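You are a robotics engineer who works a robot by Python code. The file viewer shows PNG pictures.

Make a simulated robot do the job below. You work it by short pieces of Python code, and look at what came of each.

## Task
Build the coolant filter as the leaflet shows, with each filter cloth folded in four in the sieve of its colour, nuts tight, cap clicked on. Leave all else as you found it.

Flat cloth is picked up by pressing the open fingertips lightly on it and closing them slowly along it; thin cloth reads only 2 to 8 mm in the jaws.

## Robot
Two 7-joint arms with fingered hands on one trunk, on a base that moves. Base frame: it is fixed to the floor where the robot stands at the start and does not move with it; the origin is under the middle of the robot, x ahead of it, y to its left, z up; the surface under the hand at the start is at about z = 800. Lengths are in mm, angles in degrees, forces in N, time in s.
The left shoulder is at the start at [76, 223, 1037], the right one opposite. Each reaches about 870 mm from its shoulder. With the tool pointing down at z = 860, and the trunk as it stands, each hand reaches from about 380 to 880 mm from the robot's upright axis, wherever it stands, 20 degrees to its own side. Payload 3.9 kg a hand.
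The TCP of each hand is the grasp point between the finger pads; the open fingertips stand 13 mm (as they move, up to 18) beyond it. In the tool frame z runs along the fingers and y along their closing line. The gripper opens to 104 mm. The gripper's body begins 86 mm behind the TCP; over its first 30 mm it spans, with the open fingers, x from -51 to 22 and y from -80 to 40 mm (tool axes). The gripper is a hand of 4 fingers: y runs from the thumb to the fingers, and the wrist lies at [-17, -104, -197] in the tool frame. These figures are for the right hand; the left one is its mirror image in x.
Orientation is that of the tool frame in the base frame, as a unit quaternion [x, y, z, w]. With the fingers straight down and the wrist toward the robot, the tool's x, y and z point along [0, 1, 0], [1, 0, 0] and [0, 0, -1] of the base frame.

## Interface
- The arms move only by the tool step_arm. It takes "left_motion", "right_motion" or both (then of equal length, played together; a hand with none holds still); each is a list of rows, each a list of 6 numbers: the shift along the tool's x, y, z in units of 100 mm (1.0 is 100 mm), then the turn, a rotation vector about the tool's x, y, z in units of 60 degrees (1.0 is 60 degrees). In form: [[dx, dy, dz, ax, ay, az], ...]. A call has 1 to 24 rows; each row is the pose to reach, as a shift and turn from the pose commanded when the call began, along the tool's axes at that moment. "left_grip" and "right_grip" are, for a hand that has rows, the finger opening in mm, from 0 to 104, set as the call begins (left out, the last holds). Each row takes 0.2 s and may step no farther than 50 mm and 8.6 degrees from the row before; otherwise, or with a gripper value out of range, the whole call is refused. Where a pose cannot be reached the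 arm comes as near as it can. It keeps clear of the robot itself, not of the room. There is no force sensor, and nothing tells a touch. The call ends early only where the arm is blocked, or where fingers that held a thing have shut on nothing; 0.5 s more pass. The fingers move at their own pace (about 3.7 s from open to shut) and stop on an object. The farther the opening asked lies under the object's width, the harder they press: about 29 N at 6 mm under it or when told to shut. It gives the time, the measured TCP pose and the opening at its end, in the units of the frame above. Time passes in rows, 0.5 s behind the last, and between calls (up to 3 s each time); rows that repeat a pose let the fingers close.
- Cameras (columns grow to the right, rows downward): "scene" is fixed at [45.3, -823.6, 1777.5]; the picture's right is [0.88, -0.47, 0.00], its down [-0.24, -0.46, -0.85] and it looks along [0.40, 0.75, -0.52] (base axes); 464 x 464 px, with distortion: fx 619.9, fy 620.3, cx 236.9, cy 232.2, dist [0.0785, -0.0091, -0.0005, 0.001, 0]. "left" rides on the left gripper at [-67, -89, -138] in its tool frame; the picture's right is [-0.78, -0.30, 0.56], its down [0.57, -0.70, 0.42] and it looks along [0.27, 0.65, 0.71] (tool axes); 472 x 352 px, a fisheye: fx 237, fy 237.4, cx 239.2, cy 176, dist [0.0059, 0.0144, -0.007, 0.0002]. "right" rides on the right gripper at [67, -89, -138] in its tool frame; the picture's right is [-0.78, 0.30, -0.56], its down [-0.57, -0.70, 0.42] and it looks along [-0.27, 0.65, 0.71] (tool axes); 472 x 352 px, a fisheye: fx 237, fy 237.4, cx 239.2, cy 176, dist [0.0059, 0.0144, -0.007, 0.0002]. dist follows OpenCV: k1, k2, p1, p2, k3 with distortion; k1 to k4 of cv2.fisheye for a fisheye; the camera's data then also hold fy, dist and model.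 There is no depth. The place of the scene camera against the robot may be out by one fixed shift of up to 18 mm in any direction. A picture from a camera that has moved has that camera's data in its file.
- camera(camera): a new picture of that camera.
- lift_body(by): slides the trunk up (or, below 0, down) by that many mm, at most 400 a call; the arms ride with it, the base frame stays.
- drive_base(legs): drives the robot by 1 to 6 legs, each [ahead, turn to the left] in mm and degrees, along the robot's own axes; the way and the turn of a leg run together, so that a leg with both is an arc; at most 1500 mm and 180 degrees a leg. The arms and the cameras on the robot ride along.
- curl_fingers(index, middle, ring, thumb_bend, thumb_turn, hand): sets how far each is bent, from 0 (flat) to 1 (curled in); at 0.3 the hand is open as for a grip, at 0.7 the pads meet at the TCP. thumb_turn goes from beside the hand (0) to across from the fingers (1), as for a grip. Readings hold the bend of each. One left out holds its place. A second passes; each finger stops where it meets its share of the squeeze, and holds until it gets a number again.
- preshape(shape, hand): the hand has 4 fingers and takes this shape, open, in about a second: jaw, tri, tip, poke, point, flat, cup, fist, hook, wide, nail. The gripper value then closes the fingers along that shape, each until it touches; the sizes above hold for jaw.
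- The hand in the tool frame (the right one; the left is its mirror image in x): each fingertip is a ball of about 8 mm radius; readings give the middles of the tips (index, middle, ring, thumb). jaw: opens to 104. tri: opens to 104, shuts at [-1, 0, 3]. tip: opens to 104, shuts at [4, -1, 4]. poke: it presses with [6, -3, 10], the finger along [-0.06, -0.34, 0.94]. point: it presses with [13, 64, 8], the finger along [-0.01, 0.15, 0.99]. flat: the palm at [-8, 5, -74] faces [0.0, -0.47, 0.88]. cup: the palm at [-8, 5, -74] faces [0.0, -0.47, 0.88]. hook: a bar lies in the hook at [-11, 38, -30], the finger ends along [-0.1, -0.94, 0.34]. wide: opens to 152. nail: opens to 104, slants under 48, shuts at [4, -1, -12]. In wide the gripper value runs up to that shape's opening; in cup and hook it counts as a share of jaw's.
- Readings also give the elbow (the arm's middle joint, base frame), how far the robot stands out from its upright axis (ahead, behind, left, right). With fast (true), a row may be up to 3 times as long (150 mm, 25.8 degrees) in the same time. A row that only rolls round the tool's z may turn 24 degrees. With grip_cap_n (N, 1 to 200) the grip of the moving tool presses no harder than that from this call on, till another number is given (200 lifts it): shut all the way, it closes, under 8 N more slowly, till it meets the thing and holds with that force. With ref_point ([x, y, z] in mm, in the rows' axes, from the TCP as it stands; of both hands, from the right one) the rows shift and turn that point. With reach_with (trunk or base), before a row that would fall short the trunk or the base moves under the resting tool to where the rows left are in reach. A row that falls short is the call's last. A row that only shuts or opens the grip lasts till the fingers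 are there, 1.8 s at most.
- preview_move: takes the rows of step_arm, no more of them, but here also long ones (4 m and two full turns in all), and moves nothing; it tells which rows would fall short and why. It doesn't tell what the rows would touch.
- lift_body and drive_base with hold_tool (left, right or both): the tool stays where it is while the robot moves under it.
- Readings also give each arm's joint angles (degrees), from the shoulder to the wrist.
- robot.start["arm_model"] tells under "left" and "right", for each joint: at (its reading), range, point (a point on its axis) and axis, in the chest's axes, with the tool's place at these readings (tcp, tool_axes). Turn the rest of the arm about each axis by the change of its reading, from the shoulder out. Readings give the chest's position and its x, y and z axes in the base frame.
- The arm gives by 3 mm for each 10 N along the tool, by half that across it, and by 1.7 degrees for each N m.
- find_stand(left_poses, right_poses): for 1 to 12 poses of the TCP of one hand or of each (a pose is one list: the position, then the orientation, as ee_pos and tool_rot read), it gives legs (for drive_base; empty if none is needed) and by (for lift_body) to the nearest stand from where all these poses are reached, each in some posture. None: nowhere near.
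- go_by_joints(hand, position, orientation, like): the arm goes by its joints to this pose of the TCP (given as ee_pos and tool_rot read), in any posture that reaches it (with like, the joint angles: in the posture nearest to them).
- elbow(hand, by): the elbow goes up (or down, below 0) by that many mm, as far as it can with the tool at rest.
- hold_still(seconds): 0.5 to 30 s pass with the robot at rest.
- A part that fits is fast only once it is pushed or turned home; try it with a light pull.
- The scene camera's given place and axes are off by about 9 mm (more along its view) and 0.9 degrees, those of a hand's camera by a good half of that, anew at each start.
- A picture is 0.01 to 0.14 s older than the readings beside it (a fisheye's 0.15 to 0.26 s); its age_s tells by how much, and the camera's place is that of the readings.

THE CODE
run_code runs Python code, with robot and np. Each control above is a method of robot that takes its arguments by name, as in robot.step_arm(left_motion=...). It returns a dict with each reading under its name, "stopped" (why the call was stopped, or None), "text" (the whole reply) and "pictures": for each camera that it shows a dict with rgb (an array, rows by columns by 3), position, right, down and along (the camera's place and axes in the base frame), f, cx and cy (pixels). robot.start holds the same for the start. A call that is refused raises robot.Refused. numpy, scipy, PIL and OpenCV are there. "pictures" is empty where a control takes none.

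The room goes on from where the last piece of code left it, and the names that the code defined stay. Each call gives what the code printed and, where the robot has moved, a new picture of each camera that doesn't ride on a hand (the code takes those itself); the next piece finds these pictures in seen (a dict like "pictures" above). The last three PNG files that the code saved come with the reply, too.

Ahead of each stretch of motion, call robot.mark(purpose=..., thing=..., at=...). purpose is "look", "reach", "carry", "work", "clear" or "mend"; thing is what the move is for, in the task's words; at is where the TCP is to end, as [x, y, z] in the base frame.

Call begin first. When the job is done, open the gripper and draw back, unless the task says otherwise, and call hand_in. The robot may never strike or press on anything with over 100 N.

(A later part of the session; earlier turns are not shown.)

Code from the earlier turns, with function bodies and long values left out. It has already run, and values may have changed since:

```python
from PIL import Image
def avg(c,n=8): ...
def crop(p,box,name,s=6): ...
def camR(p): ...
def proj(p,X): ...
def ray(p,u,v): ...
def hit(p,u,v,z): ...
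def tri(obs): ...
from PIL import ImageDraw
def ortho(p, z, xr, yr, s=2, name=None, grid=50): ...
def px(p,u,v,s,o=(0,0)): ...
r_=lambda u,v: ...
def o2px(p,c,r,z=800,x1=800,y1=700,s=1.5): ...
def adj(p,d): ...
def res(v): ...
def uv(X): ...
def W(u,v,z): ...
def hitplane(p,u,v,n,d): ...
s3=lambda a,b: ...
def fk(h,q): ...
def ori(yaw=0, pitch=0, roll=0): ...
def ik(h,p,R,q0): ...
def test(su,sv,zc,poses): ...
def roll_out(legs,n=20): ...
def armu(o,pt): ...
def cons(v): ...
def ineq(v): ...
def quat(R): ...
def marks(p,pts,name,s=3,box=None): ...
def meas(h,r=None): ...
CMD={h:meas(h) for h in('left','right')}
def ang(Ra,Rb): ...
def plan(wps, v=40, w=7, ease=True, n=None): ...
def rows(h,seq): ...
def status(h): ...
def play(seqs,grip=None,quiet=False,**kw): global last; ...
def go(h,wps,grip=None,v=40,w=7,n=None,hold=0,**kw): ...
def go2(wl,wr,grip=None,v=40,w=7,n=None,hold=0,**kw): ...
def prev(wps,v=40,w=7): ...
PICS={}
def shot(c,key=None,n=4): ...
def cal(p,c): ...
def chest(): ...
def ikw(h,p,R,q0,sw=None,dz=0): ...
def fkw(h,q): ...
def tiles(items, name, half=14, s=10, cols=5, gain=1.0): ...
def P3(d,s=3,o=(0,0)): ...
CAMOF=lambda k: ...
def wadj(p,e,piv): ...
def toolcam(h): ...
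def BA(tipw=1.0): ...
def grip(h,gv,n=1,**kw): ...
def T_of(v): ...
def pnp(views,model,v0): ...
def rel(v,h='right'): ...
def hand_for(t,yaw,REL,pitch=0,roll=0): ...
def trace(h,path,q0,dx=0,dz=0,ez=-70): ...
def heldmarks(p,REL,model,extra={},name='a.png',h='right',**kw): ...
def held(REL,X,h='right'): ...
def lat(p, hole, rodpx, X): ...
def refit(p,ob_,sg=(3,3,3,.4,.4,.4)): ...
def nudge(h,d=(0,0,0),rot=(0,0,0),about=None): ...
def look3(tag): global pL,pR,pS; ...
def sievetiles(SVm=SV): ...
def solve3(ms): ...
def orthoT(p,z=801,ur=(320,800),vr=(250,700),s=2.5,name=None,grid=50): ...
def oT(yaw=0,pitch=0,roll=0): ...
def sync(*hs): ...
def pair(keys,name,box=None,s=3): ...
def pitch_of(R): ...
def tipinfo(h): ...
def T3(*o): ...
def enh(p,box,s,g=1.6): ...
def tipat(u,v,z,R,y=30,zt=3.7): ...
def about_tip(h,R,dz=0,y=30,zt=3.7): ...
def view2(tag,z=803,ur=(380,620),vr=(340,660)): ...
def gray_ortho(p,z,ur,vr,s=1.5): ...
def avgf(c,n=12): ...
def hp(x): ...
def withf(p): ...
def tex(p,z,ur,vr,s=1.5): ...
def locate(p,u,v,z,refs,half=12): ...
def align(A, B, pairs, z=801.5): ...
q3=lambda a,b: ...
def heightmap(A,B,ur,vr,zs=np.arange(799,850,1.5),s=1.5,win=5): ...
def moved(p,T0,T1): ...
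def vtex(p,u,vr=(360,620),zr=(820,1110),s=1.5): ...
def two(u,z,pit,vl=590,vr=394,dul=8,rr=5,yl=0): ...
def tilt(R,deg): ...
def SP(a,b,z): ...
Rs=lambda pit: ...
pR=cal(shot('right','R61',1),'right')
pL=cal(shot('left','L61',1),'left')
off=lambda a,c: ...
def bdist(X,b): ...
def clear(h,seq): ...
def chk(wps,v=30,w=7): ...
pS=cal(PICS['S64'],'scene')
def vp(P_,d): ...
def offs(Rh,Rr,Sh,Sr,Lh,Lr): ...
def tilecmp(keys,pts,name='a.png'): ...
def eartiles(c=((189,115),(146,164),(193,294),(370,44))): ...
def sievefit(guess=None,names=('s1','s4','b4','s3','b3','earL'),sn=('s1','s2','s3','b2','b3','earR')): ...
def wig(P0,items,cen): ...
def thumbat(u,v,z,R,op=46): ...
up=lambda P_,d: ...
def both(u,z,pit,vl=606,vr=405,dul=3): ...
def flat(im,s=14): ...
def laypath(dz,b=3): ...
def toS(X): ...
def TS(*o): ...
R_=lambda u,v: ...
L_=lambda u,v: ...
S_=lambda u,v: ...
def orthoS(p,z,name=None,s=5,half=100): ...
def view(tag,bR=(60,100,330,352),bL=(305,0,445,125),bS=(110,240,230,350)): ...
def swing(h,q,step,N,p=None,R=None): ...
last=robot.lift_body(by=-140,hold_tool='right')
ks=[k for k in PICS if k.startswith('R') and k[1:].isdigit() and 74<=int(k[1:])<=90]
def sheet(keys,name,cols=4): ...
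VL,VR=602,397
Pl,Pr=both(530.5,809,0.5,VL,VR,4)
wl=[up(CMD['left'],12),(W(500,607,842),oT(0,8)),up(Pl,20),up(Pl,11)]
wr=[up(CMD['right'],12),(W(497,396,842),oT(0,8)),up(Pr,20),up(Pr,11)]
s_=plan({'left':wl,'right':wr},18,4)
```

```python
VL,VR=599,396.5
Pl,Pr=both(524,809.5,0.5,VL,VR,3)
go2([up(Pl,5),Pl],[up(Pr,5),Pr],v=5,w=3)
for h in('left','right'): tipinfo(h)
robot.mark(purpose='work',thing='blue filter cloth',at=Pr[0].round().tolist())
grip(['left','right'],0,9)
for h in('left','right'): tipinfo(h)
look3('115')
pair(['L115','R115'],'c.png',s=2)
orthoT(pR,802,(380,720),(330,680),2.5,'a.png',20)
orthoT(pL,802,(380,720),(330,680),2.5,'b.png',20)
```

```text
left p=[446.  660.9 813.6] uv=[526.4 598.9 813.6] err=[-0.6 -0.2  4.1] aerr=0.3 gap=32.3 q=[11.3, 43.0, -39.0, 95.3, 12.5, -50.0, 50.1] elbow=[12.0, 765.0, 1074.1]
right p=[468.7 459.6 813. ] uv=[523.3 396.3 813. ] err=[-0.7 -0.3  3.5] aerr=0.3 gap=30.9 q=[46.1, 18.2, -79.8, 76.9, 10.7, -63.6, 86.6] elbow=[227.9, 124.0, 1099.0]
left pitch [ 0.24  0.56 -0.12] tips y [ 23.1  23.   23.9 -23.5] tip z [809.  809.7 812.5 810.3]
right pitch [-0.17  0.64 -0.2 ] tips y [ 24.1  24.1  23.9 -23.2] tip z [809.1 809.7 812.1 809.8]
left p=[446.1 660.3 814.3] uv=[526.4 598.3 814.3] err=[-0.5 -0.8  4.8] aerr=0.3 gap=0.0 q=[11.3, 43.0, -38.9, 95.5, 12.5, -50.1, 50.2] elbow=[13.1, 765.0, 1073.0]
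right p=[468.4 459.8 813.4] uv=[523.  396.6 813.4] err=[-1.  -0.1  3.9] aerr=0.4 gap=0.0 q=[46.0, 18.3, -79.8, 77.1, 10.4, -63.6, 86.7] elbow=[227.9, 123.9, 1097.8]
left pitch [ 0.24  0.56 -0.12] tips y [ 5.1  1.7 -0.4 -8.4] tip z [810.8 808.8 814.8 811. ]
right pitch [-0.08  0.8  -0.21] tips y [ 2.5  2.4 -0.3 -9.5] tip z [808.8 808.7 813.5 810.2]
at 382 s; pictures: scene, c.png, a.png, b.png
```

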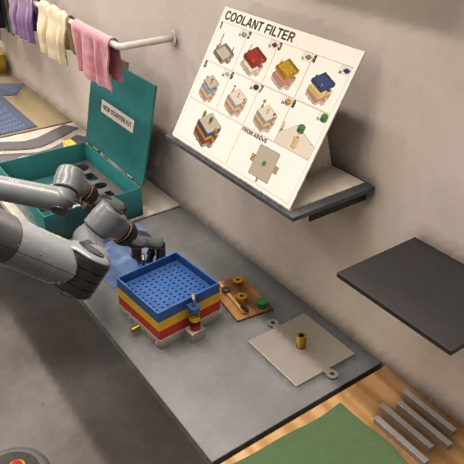

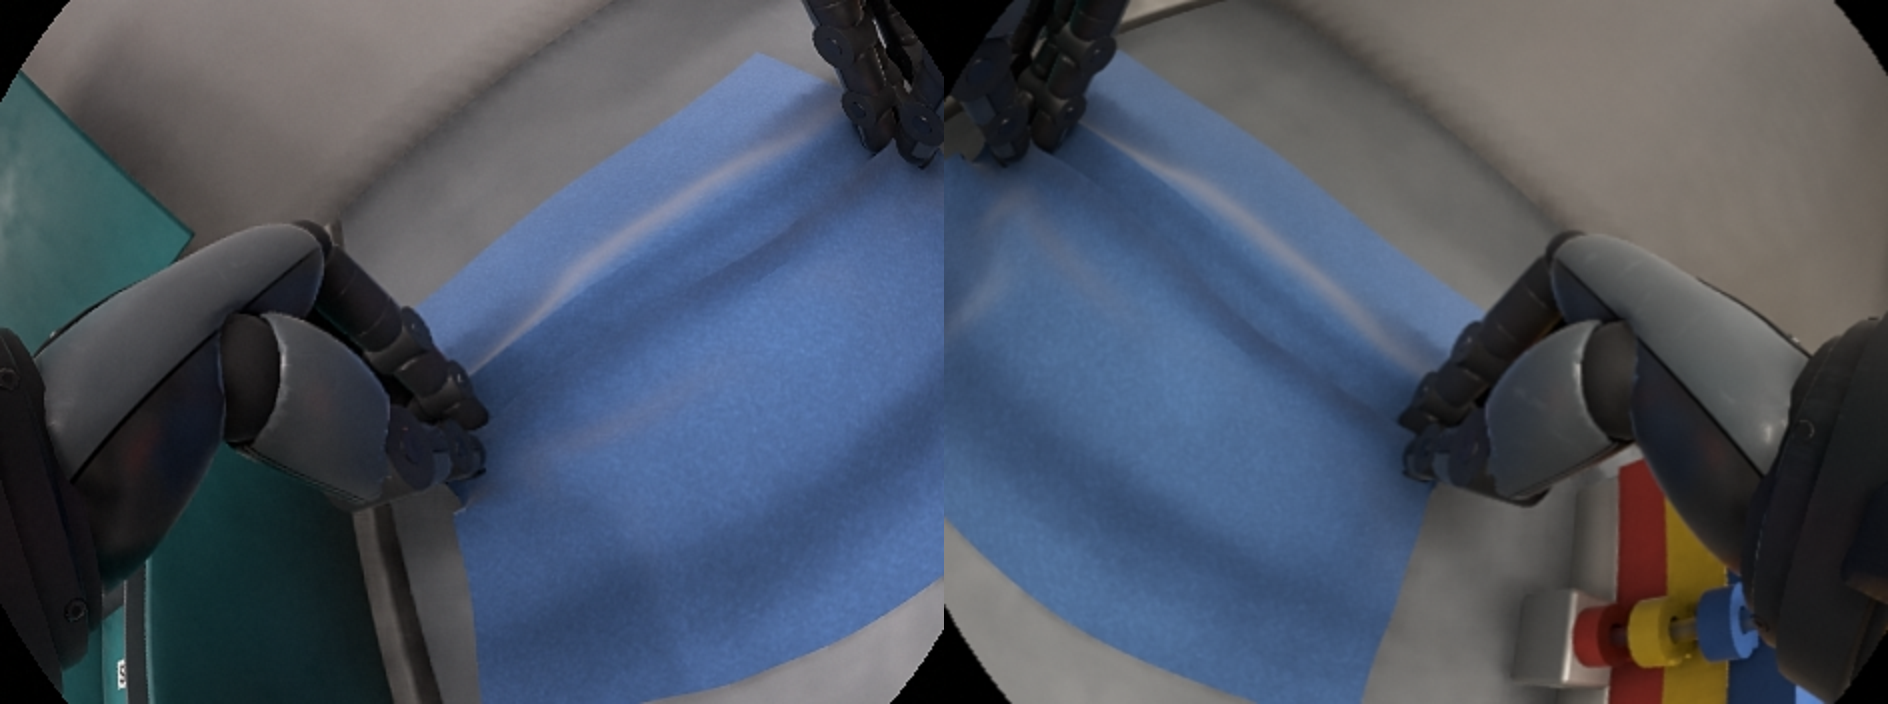

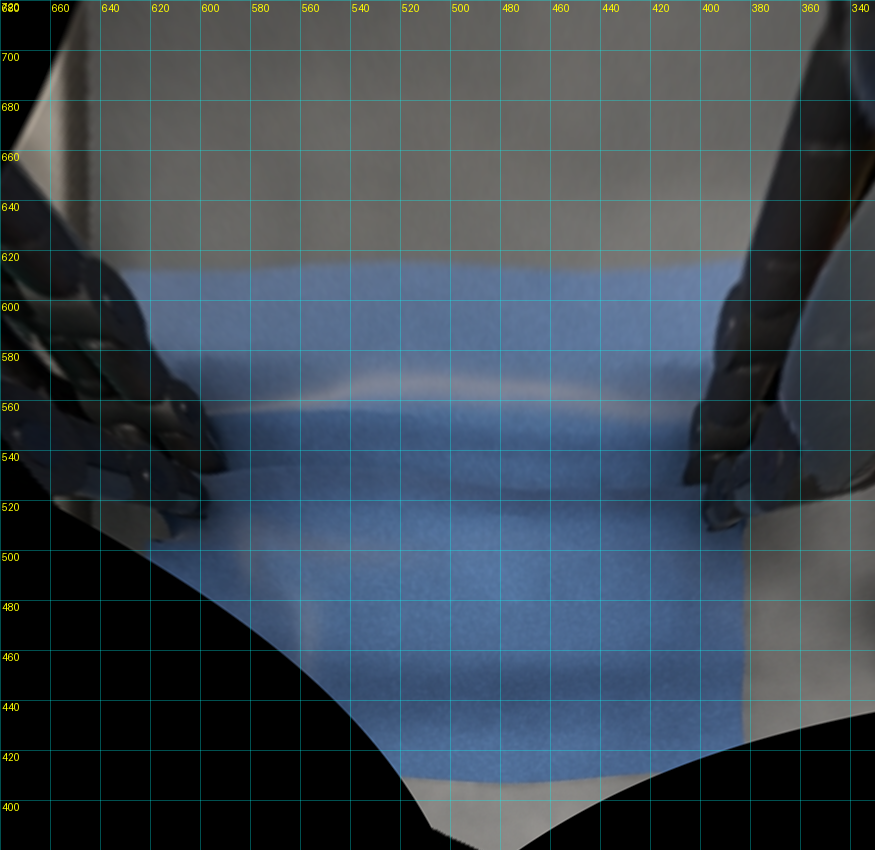

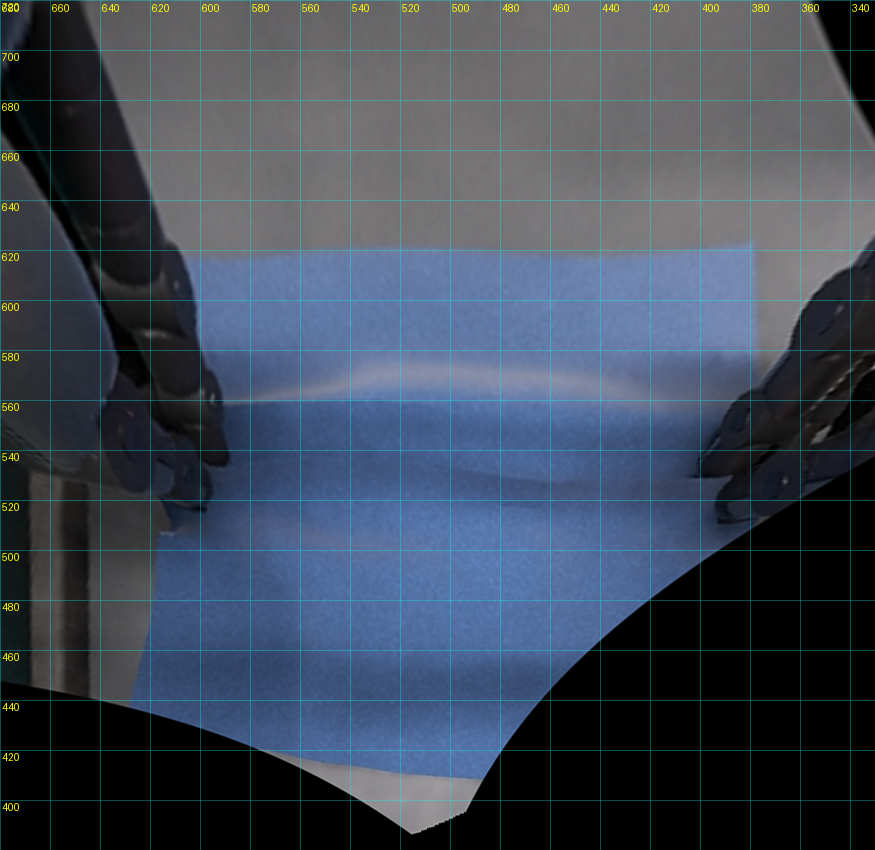

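```python
wl,wr=[],[]
for u_,z_,sp in[(524,818,0),(524,840,1),(526,875,1.5)]:
    a,b=both(u_,z_,0.5,VL+sp,VR-sp,3); wl.append(a); wr.append(b)
robot.mark(purpose='work',thing='blue filter cloth',at=wr[-1][0].round().tolist())
go2(wl,wr,v=11,w=3)
for h in('left','right'): tipinfo(h)
look3('116')
pair(['L116','R116'],'c.png',s=2)
Image.fromarray(enh(pS,(70,190,200,300),8)).save('b.png')
```

```text
left p=[448.6 663.  875.7] uv=[529.2 600.6 875.7] err=[0.2 0.2 0.7] aerr=0.3 gap=0.0 q=[12.6, 48.5, -36.2, 105.2, 18.5, -57.9, 49.6] elbow=[14.9, 786.2, 1094.0]
right p=[471.4 458.  874. ] uv=[525.8 394.4 874. ] err=[-0.1 -0.6 -1. ] aerr=0.2 gap=0.0 q=[48.8, 22.8, -76.1, 87.8, 14.8, -71.2, 83.7] elbow=[241.9, 106.1, 1116.9]
left pitch [ 0.24  0.32 -0.02] tips y [ 5.1  1.7 -0.4 -8.4] tip z [872.1 870.2 876.3 872.5]
right pitch [-0.08  0.48 -0.19] tips y [ 2.5  2.4 -0.3 -8.6] tip z [869.4 868.9 874.1 871. ]
at 384 s; pictures: scene, c.png, b.png
```

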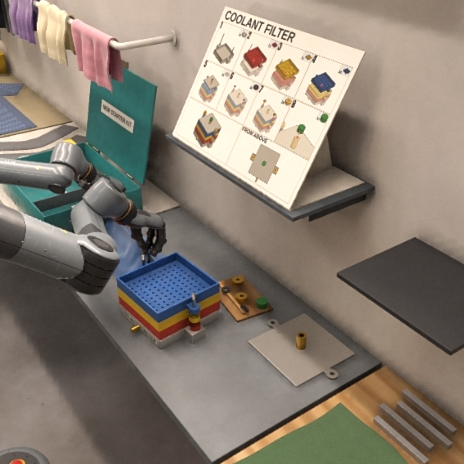

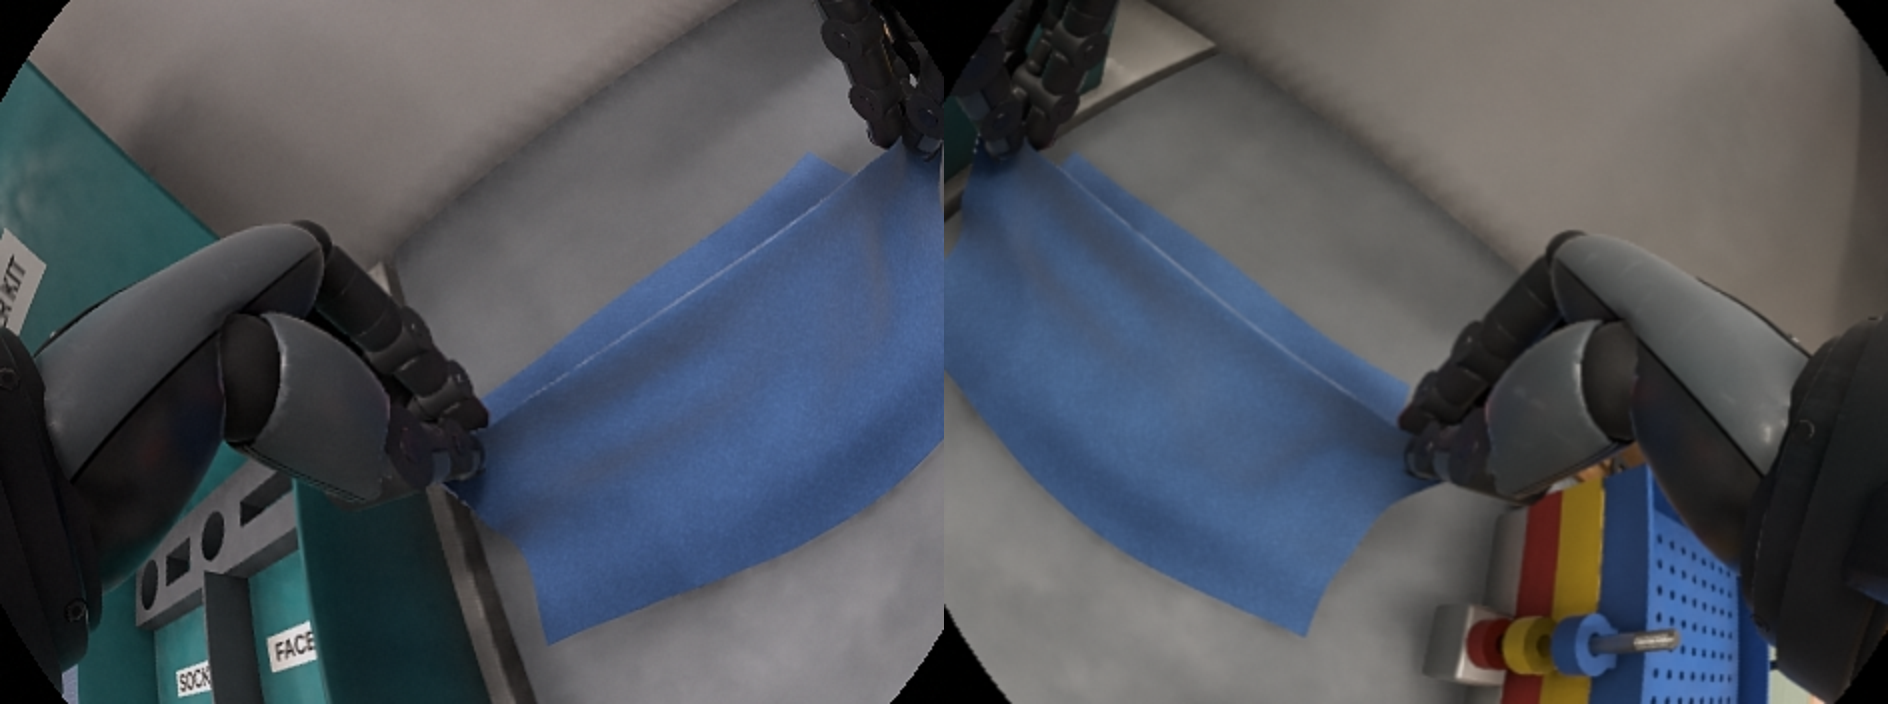

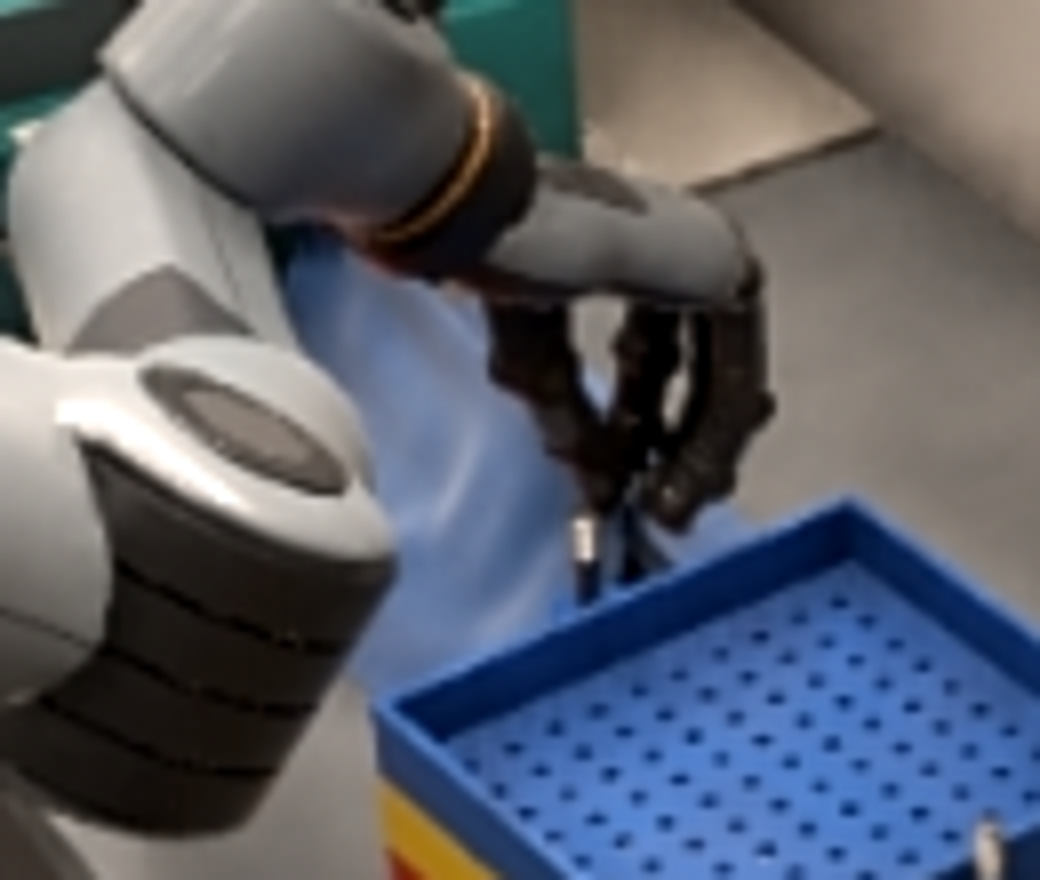

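```python
wl,wr=[],[]
for u_,z_,pit in[(545,925,0),(585,950,2),(600,942,6)]:
    a,b=both(u_,z_,pit,VL+1.5,VR-1.5,3); wl.append(a); wr.append(b)
wl2,wr2=[],[]
for u_,z_,pit in[(580,924,10),(540,897,17),(490,862,25),(440,830,30)]:
    a,b=both(u_,z_,pit,VL+1.5,VR-1.5,3); wl2.append(a); wr2.append(b)
chk({'left':wl+wl2,'right':wr+wr2},v=16,w=4)
robot.mark(purpose='work',thing='blue filter cloth',at=wr2[-1][0].round().tolist())
go2(wl+wl2,wr+wr2,v=15,w=4)
look3('117')
pair(['L117','R117'],'c.png',s=2)
Image.fromarray(enh(pS,(60,200,190,310),8)).save('b.png')
```

```text
left close: {}
right close: {}
21 rows; every row is in reach
left fingertips at the last pose, as now bent (base frame): [[370.0, 646.0, 829.0], [365.0, 663.0, 827.0], [359.0, 681.0, 830.0], [357.0, 651.0, 824.0]]
right fingertips at the last pose, as now bent (base frame): [[389.0, 454.0, 826.0], [392.0, 436.0, 826.0], [390.0, 418.0, 829.0], [380.0, 445.0, 822.0]]
left p=[362.8 651.9 829.7] uv=[442.7 600.5 829.7] err=[-0.3 -0.  -0.3] aerr=0.2 gap=0.0 q=[-24.7, 20.3, -16.8, 100.6, -55.0, -14.1, 73.0] elbow=[-160.0, 654.0, 1030.1]
right p=[386.3 447.1 828.7] uv=[440.  394.4 828.7] err=[ 0.1 -0.6 -1.3] aerr=0.4 gap=0.0 q=[36.0, 23.1, -93.8, 88.0, -33.3, -77.7, 112.8] elbow=[186.1, 84.0, 1065.9]
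at 389 s; pictures: scene, c.png, b.png
```

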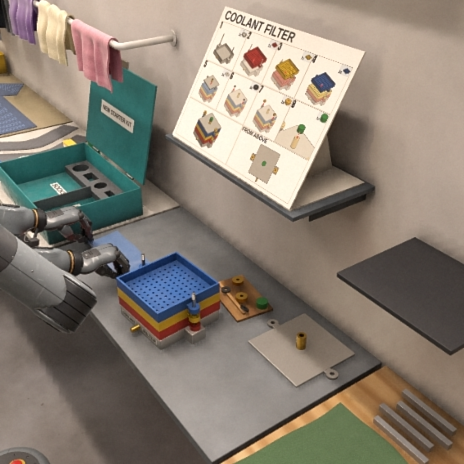

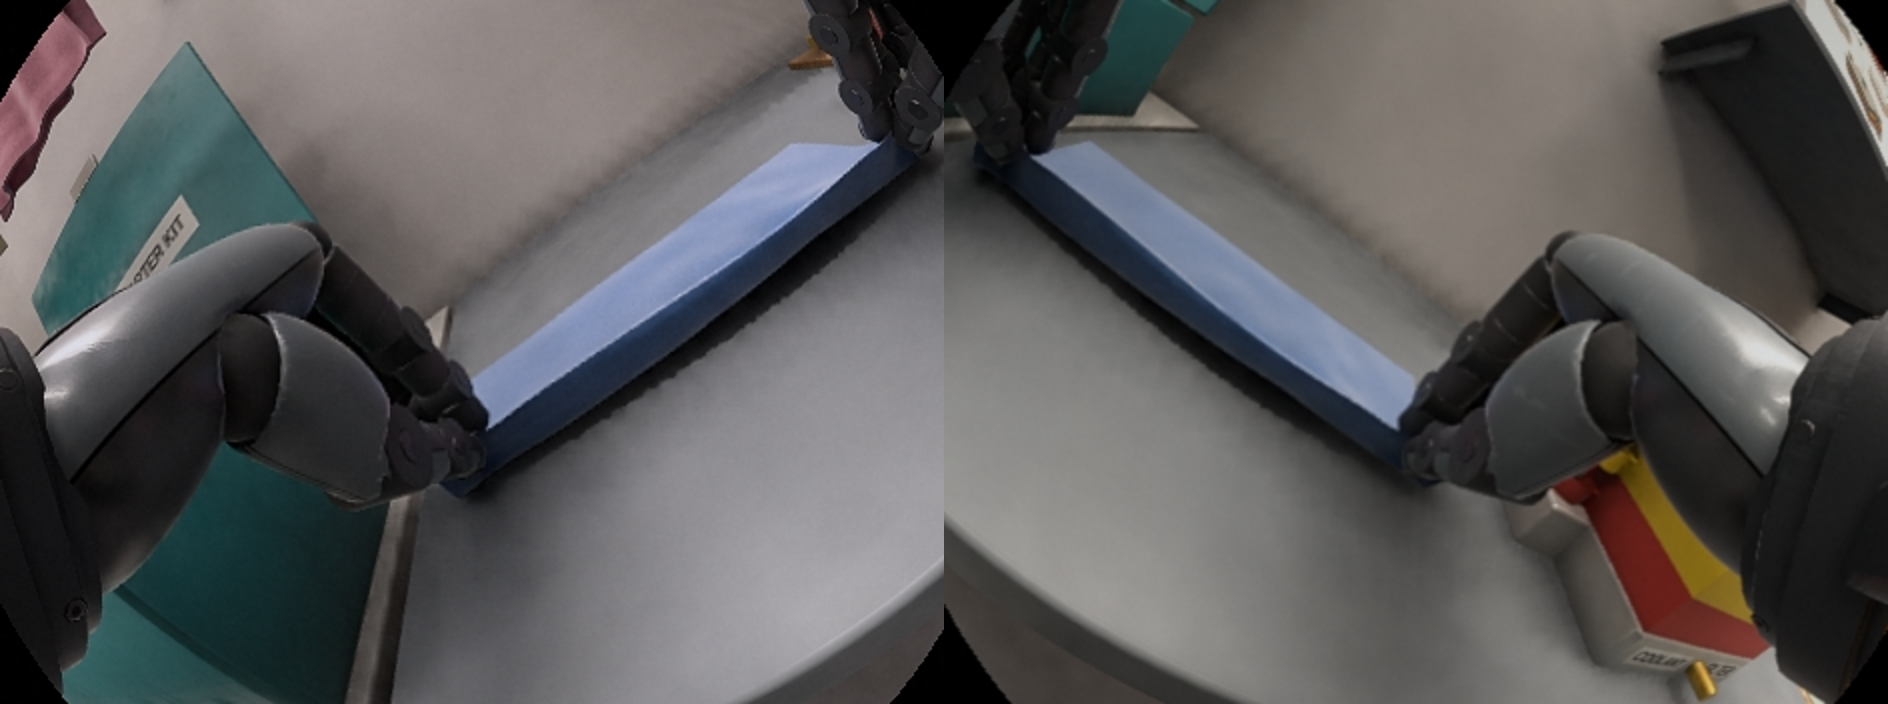

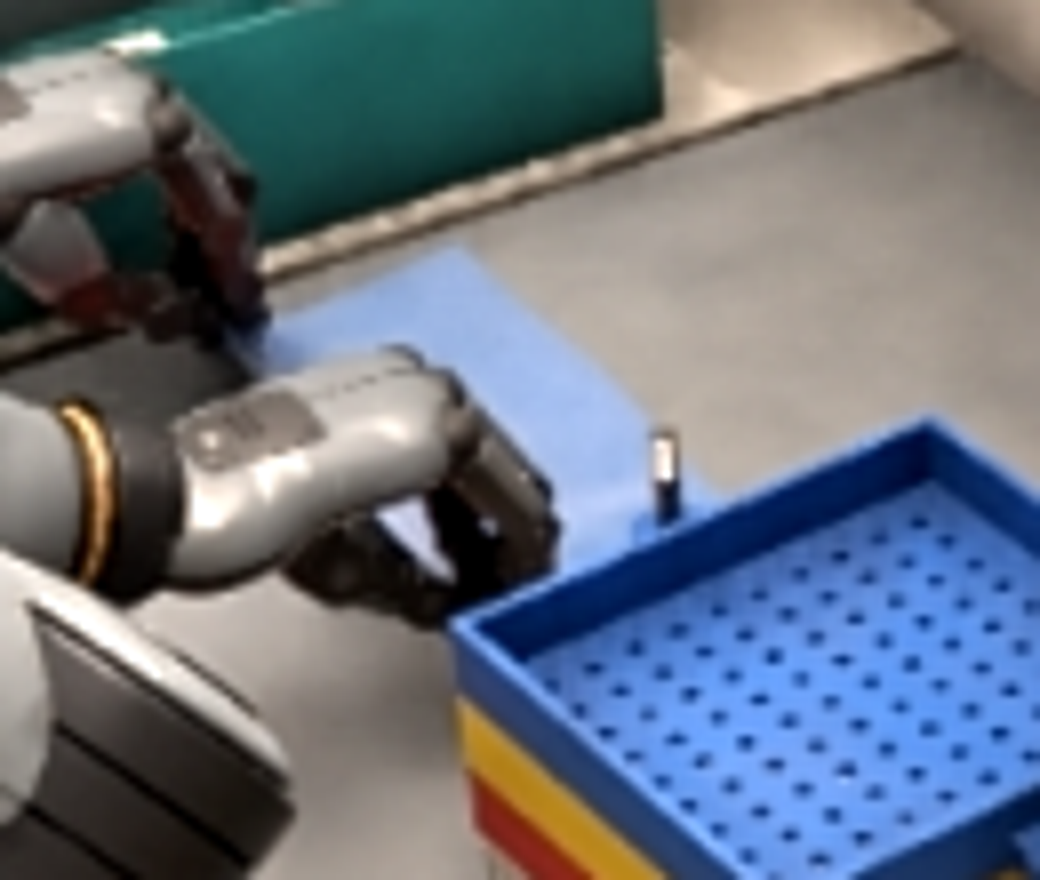

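```python
Pl,Pr=CMD['left'],CMD['right']
robot.mark(purpose='clear',thing='blue filter cloth',at=W(415,396,905).round().tolist())
seq={'left':[Pl]*7,'right':[Pr]*7}
sv=dict(CMD)
wl,wr=[],[]
for u_,z_,pit in[(427,833,30),(412,850,26)]:
    a,b=both(u_,z_,pit,VL+1.5,VR-1.5,3); wl.append(a); wr.append(b)
wl.append((W(415,603,905),oT(-10,10))); wr.append((W(420,405,905),oT(8,10)))
s_=plan({'left':wl,'right':wr},14,5)
print(clear('left',s_['left']),clear('right',s_['right']))
play({h:seq[h]+s_[h] for h in seq},{'left':30,'right':30})
look3('118')
pair(['L118','R118'],'c.png',s=2)
orthoT(pR,803,(380,620),(340,660),3.2,'a.png',20)
orthoT(pL,803,(380,620),(340,660),3.2,'b.png',20)
```

```text
{} {}
left p=[334.1 651.  905.3] uv=[414.1 603.3 905.3] err=[-0.9  0.2  0.3] aerr=0.2 gap=30.3 q=[-14.2, 65.1, -30.1, 128.2, 2.0, -41.6, 58.5] elbow=[-104.1, 828.9, 1152.9]
right p=[364.8 453.9 903.9] uv=[419.5 403.9 903.9] err=[-0.3 -1.2 -1.1] aerr=0.3 gap=30.3 q=[40.5, 30.5, -83.0, 111.2, -5.1, -78.9, 88.8] elbow=[211.1, 57.1, 1096.1]
at 393 s; pictures: scene, c.png, a.png, b.png
```

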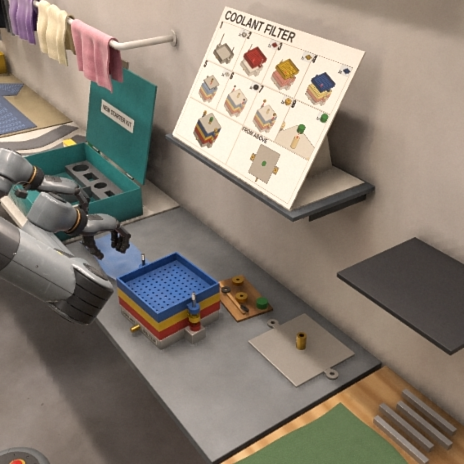

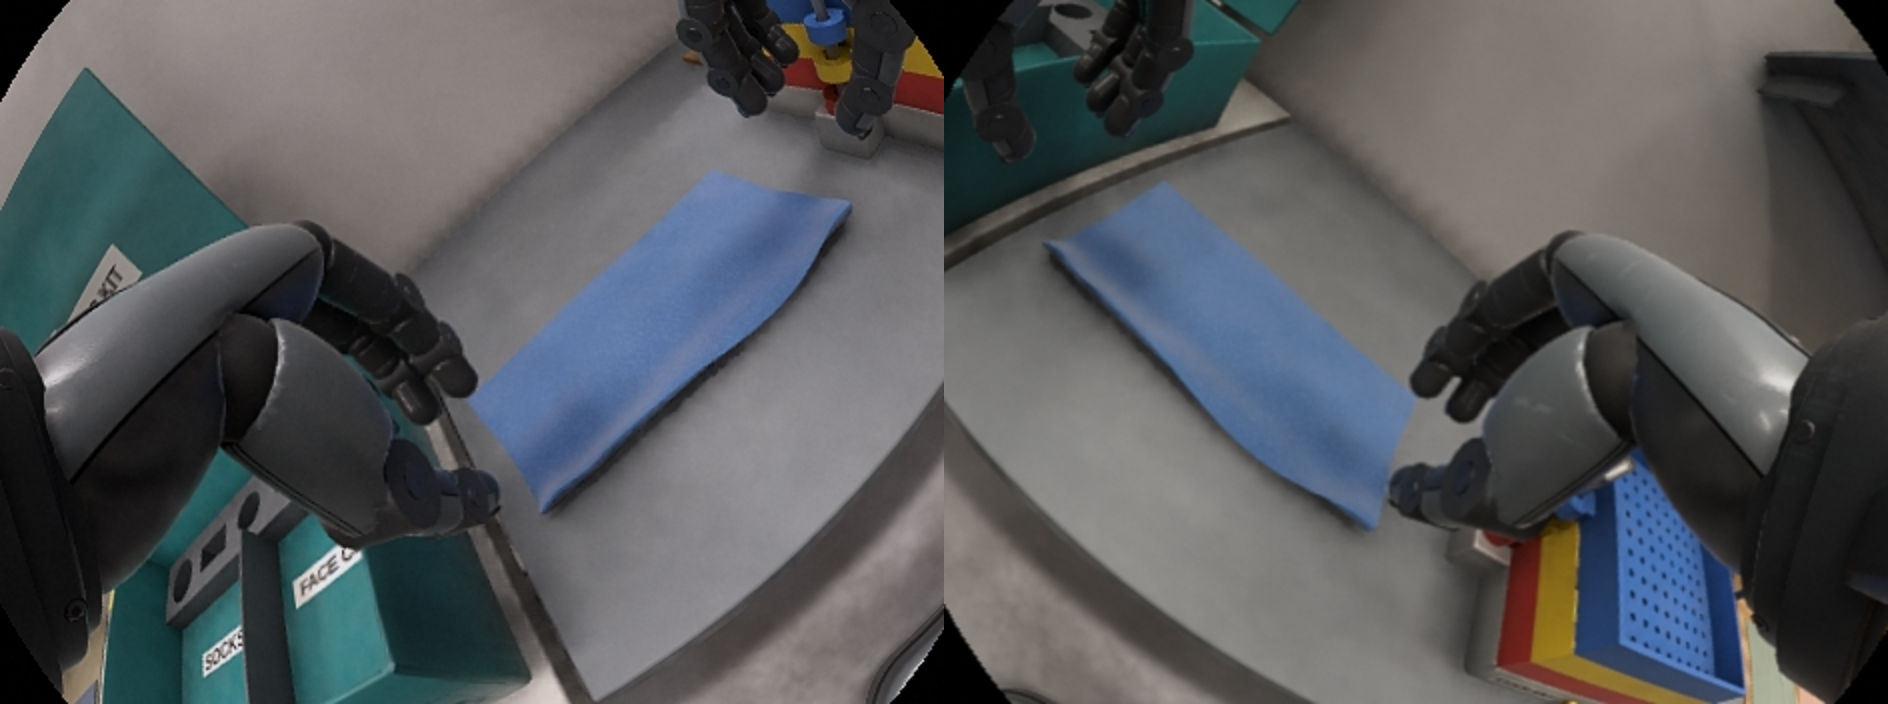

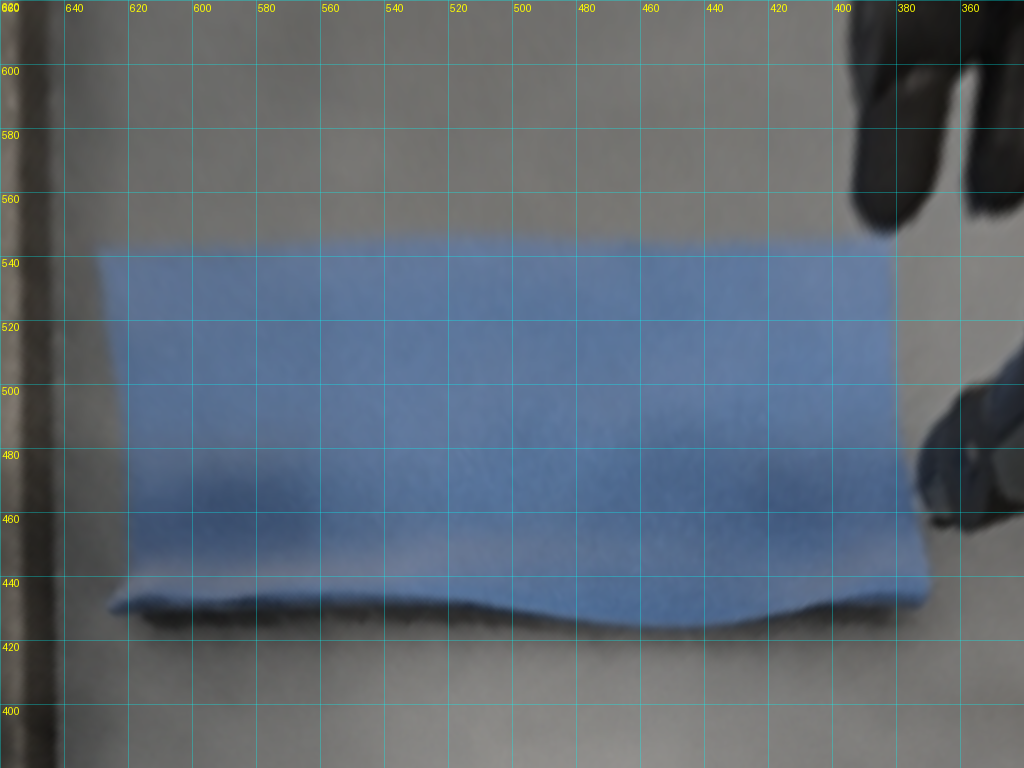

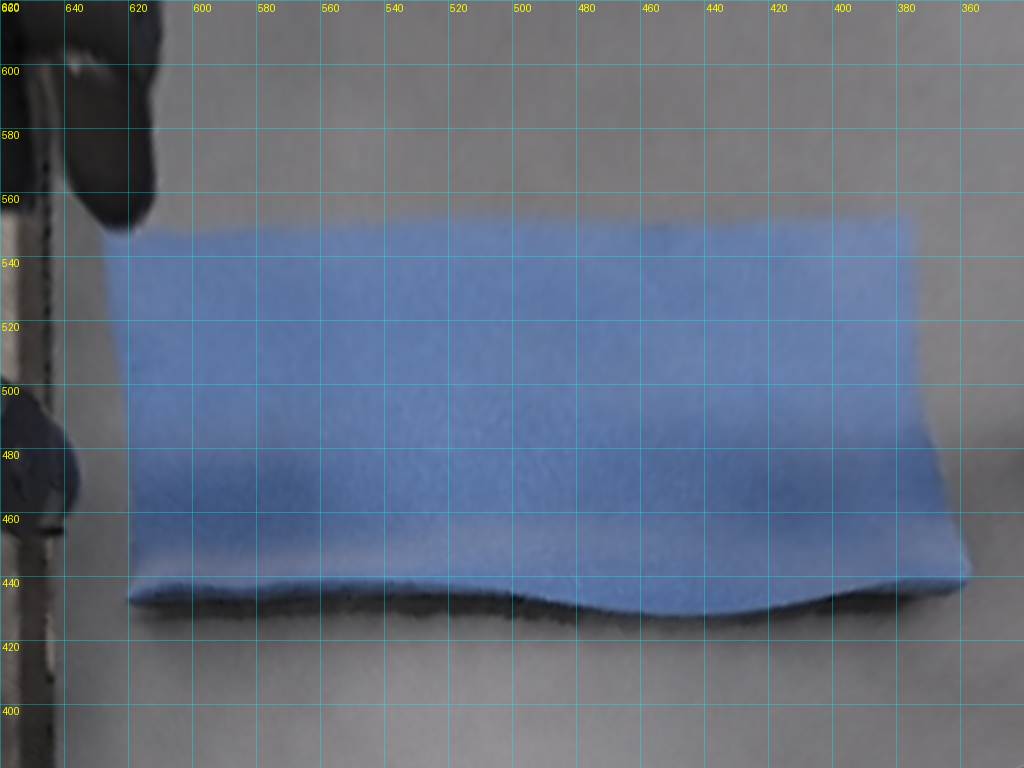

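```python
G=(W(484,501,811),oT(92,0.4))
wps=[(W(455,455,895),oT(50,5)),up(G,30),up(G,12)]
wl=[(W(410,612,915),oT(-14,7)),(W(405,615,935),oT(-20,3)),(W(405,615,945),oT(-22,2))]
chk({'left':wl,'right':wps})
def laypathB(b=3):
    return [(W(460,405,1060),oT(58,-4)),(W(415,305,1082),oT(28,-12)),(SP(-100,b+8,1062),Rs(-20)),(SP(-114,b,1000),Rs(-25)),(SP(-92,b,970),Rs(-28)),(SP(-35,b,948),Rs(-28)),(SP(20,b,934),Rs(-25)),(SP(47,b,923),Rs(-23))]
full=wps+[G,up(G,60),up(G,165)]+laypathB()
print(robot.preview_move(right_motion=rows('right',full))['text'])
sv=CMD['right']; CMD['right']=up(G,165); print(clear('right',plan({'right':laypathB()},30,6)['right'])); CMD['right']=sv
```

```text
left close: {}
right close: {}
14 rows; every row is in reach
left fingertips at the last pose, as now bent (base frame): [[343.0, 647.0, 942.0], [347.0, 667.0, 942.0], [353.0, 686.0, 946.0], [300.0, 667.0, 942.0]]
right fingertips at the last pose, as now bent (base frame): [[404.0, 579.0, 818.0], [423.0, 582.0, 818.0], [443.0, 585.0, 822.0], [420.0, 534.0, 818.0]]
every row is in reach
right fingertips at the last pose, as now bent (base frame): [[510.0, 289.0, 910.0], [515.0, 269.0, 910.0], [520.0, 250.0, 914.0], [470.0, 270.0, 929.0]]
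{}
at 393 s; pictures: scene
```

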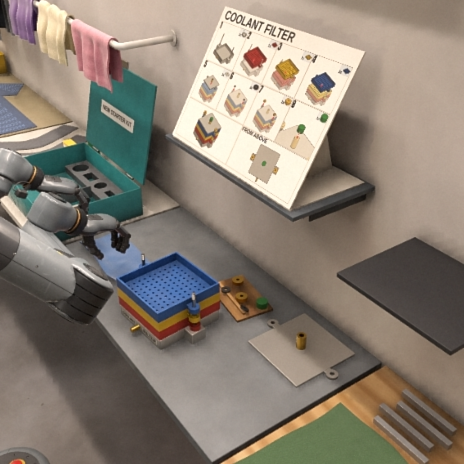

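```python
robot.mark(purpose='reach',thing='blue filter cloth',at=G[0].round().tolist())
go2(wl,wps,grip={'right':42},v=30,w=7)
look3('119')
pair(['L119','R119'],'c.png',s=2)
orthoT(pR,803,(380,620),(340,660),3.2,'a.png',20)
t,R=meas('right'); print([uv(x) for x in np.array(last['right_fingertips'])@R.T+t])
```

```text
left p=[323.4 661.5 945.8] uv=[404.8 615.  945.8] err=[-0.2  0.   0.8] aerr=0.2 gap=30.3 q=[-7.7, 86.5, -29.2, 134.2, 29.5, -35.7, 48.3] elbow=[-70.0, 865.0, 1253.9]
right p=[415.5 557.6 821.4] uv=[483.  500.3 821.4] err=[-0.9 -0.8 -1.6] aerr=0.4 gap=40.8 q=[69.5, 10.2, -90.0, 59.4, 107.1, -35.7, -46.4] elbow=[277.9, 200.0, 1187.8]
[array([473.1, 528.3, 817.5]), array([492.8, 529.1, 817.1]), array([514.1, 530.1, 821.1]), array([484.2, 470. , 818.6])]
at 396 s; pictures: scene, c.png, a.png
```

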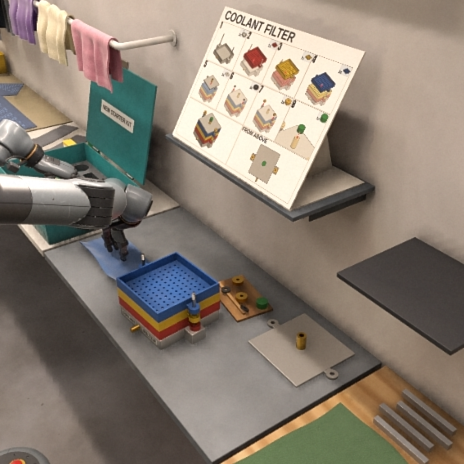

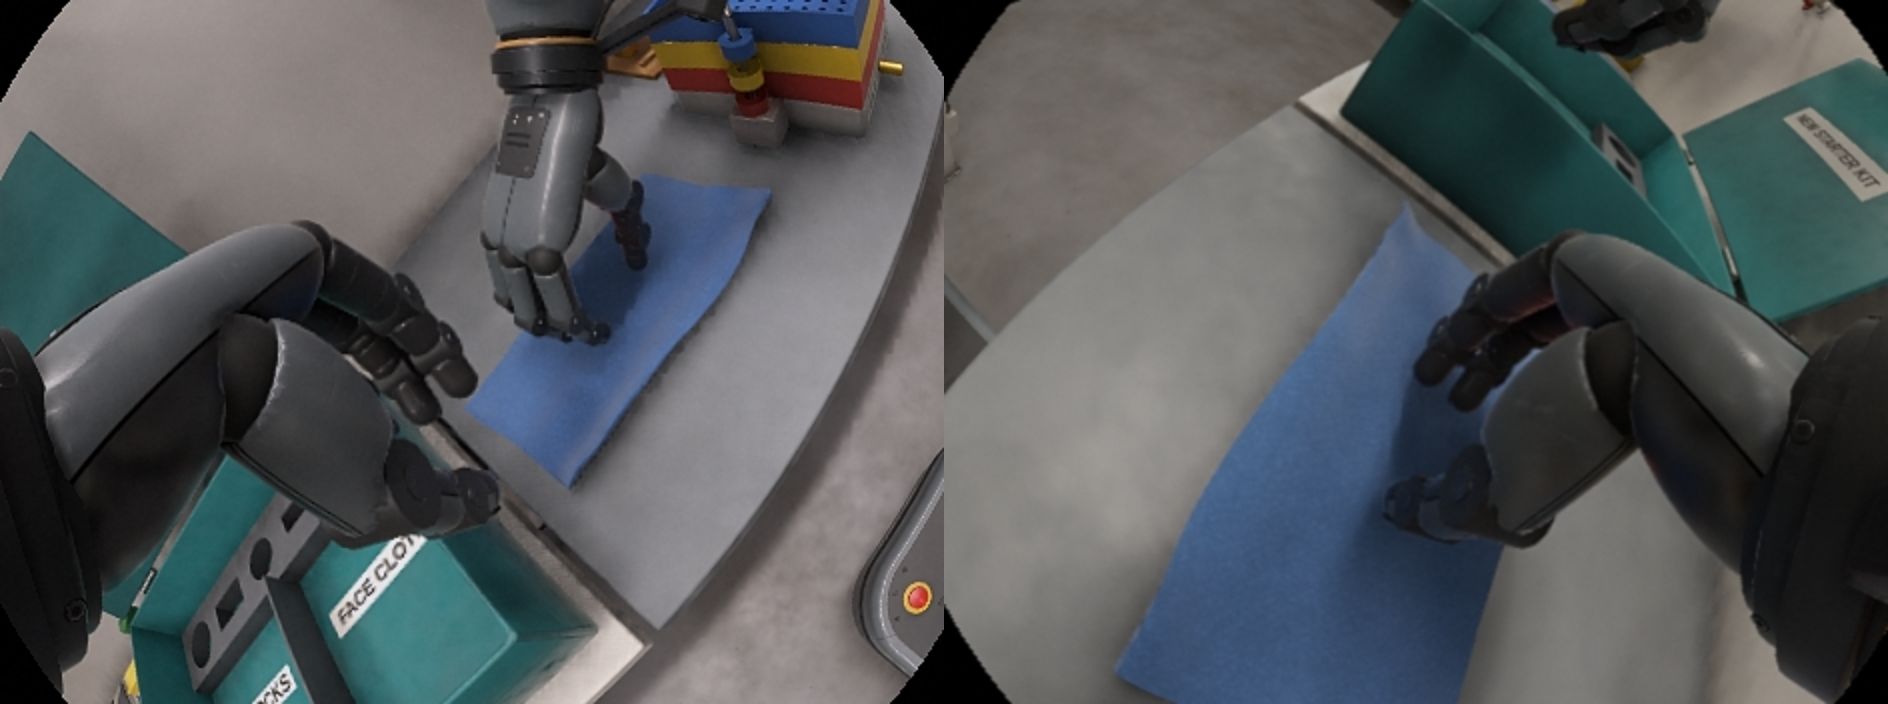

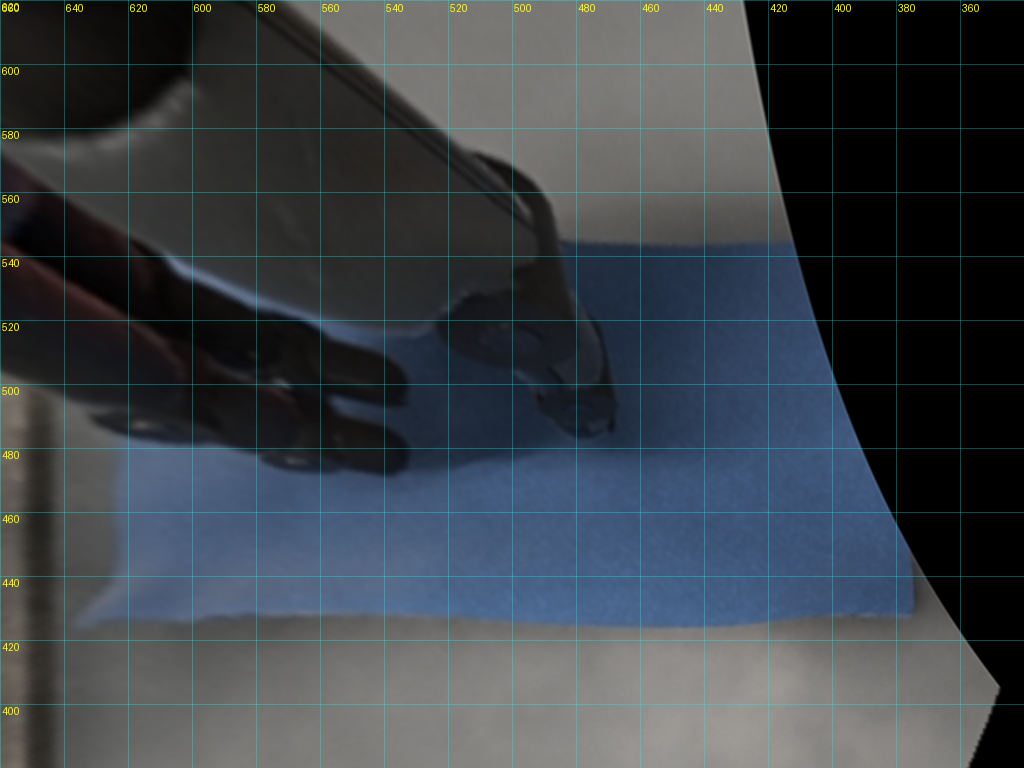

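```python
G=(W(485,502,811.5),oT(92,0.4))
print(robot.preview_move(right_motion=rows('right',[G,up(G,60),up(G,165)]+laypathB()))['text'][:300])
go('right',[up(G,5),G],v=5,w=3)
tipinfo('right')
robot.mark(purpose='work',thing='blue filter cloth',at=G[0].round().tolist())
grip('right',0,10)
tipinfo('right')
look3('120')
pair(['L120','R120'],'c.png',s=2)
orthoT(pL,803,(380,620),(340,660),3.2,'a.png',20)
```

```text
every row is in reach
right fingertips at the last pose, as now bent (base frame): [[516.0, 290.0, 907.0], [520.0, 270.0, 907.0], [526.0, 250.0, 911.0], [465.0, 269.0, 931.0]]
right p=[417.3 559.  813.4] uv=[484.9 501.4 813.4] err=[ 0.  -0.6  1.9] aerr=0.3 gap=41.8 q=[68.3, 8.4, -89.0, 56.2, 107.1, -36.3, -48.5] elbow=[274.1, 206.0, 1180.9]
right pitch [91.76  0.35  0.09] tips y [ 27.8  28.5  28.8 -30.3] tip z [809.8 809.2 813.3 810.5]
right p=[417.  559.3 814.5] uv=[484.7 501.8 814.5] err=[-0.3 -0.3  3. ] aerr=0.2 gap=0.0 q=[68.5, 8.5, -89.1, 56.5, 107.0, -36.1, -48.2] elbow=[273.9, 205.9, 1182.2]
right pitch [91.76  0.34 -0.03] tips y [  3.9   6.5   0.5 -10. ] tip z [810.2 810.5 813.7 811.4]
at 402 s; pictures: scene, c.png, a.png
```

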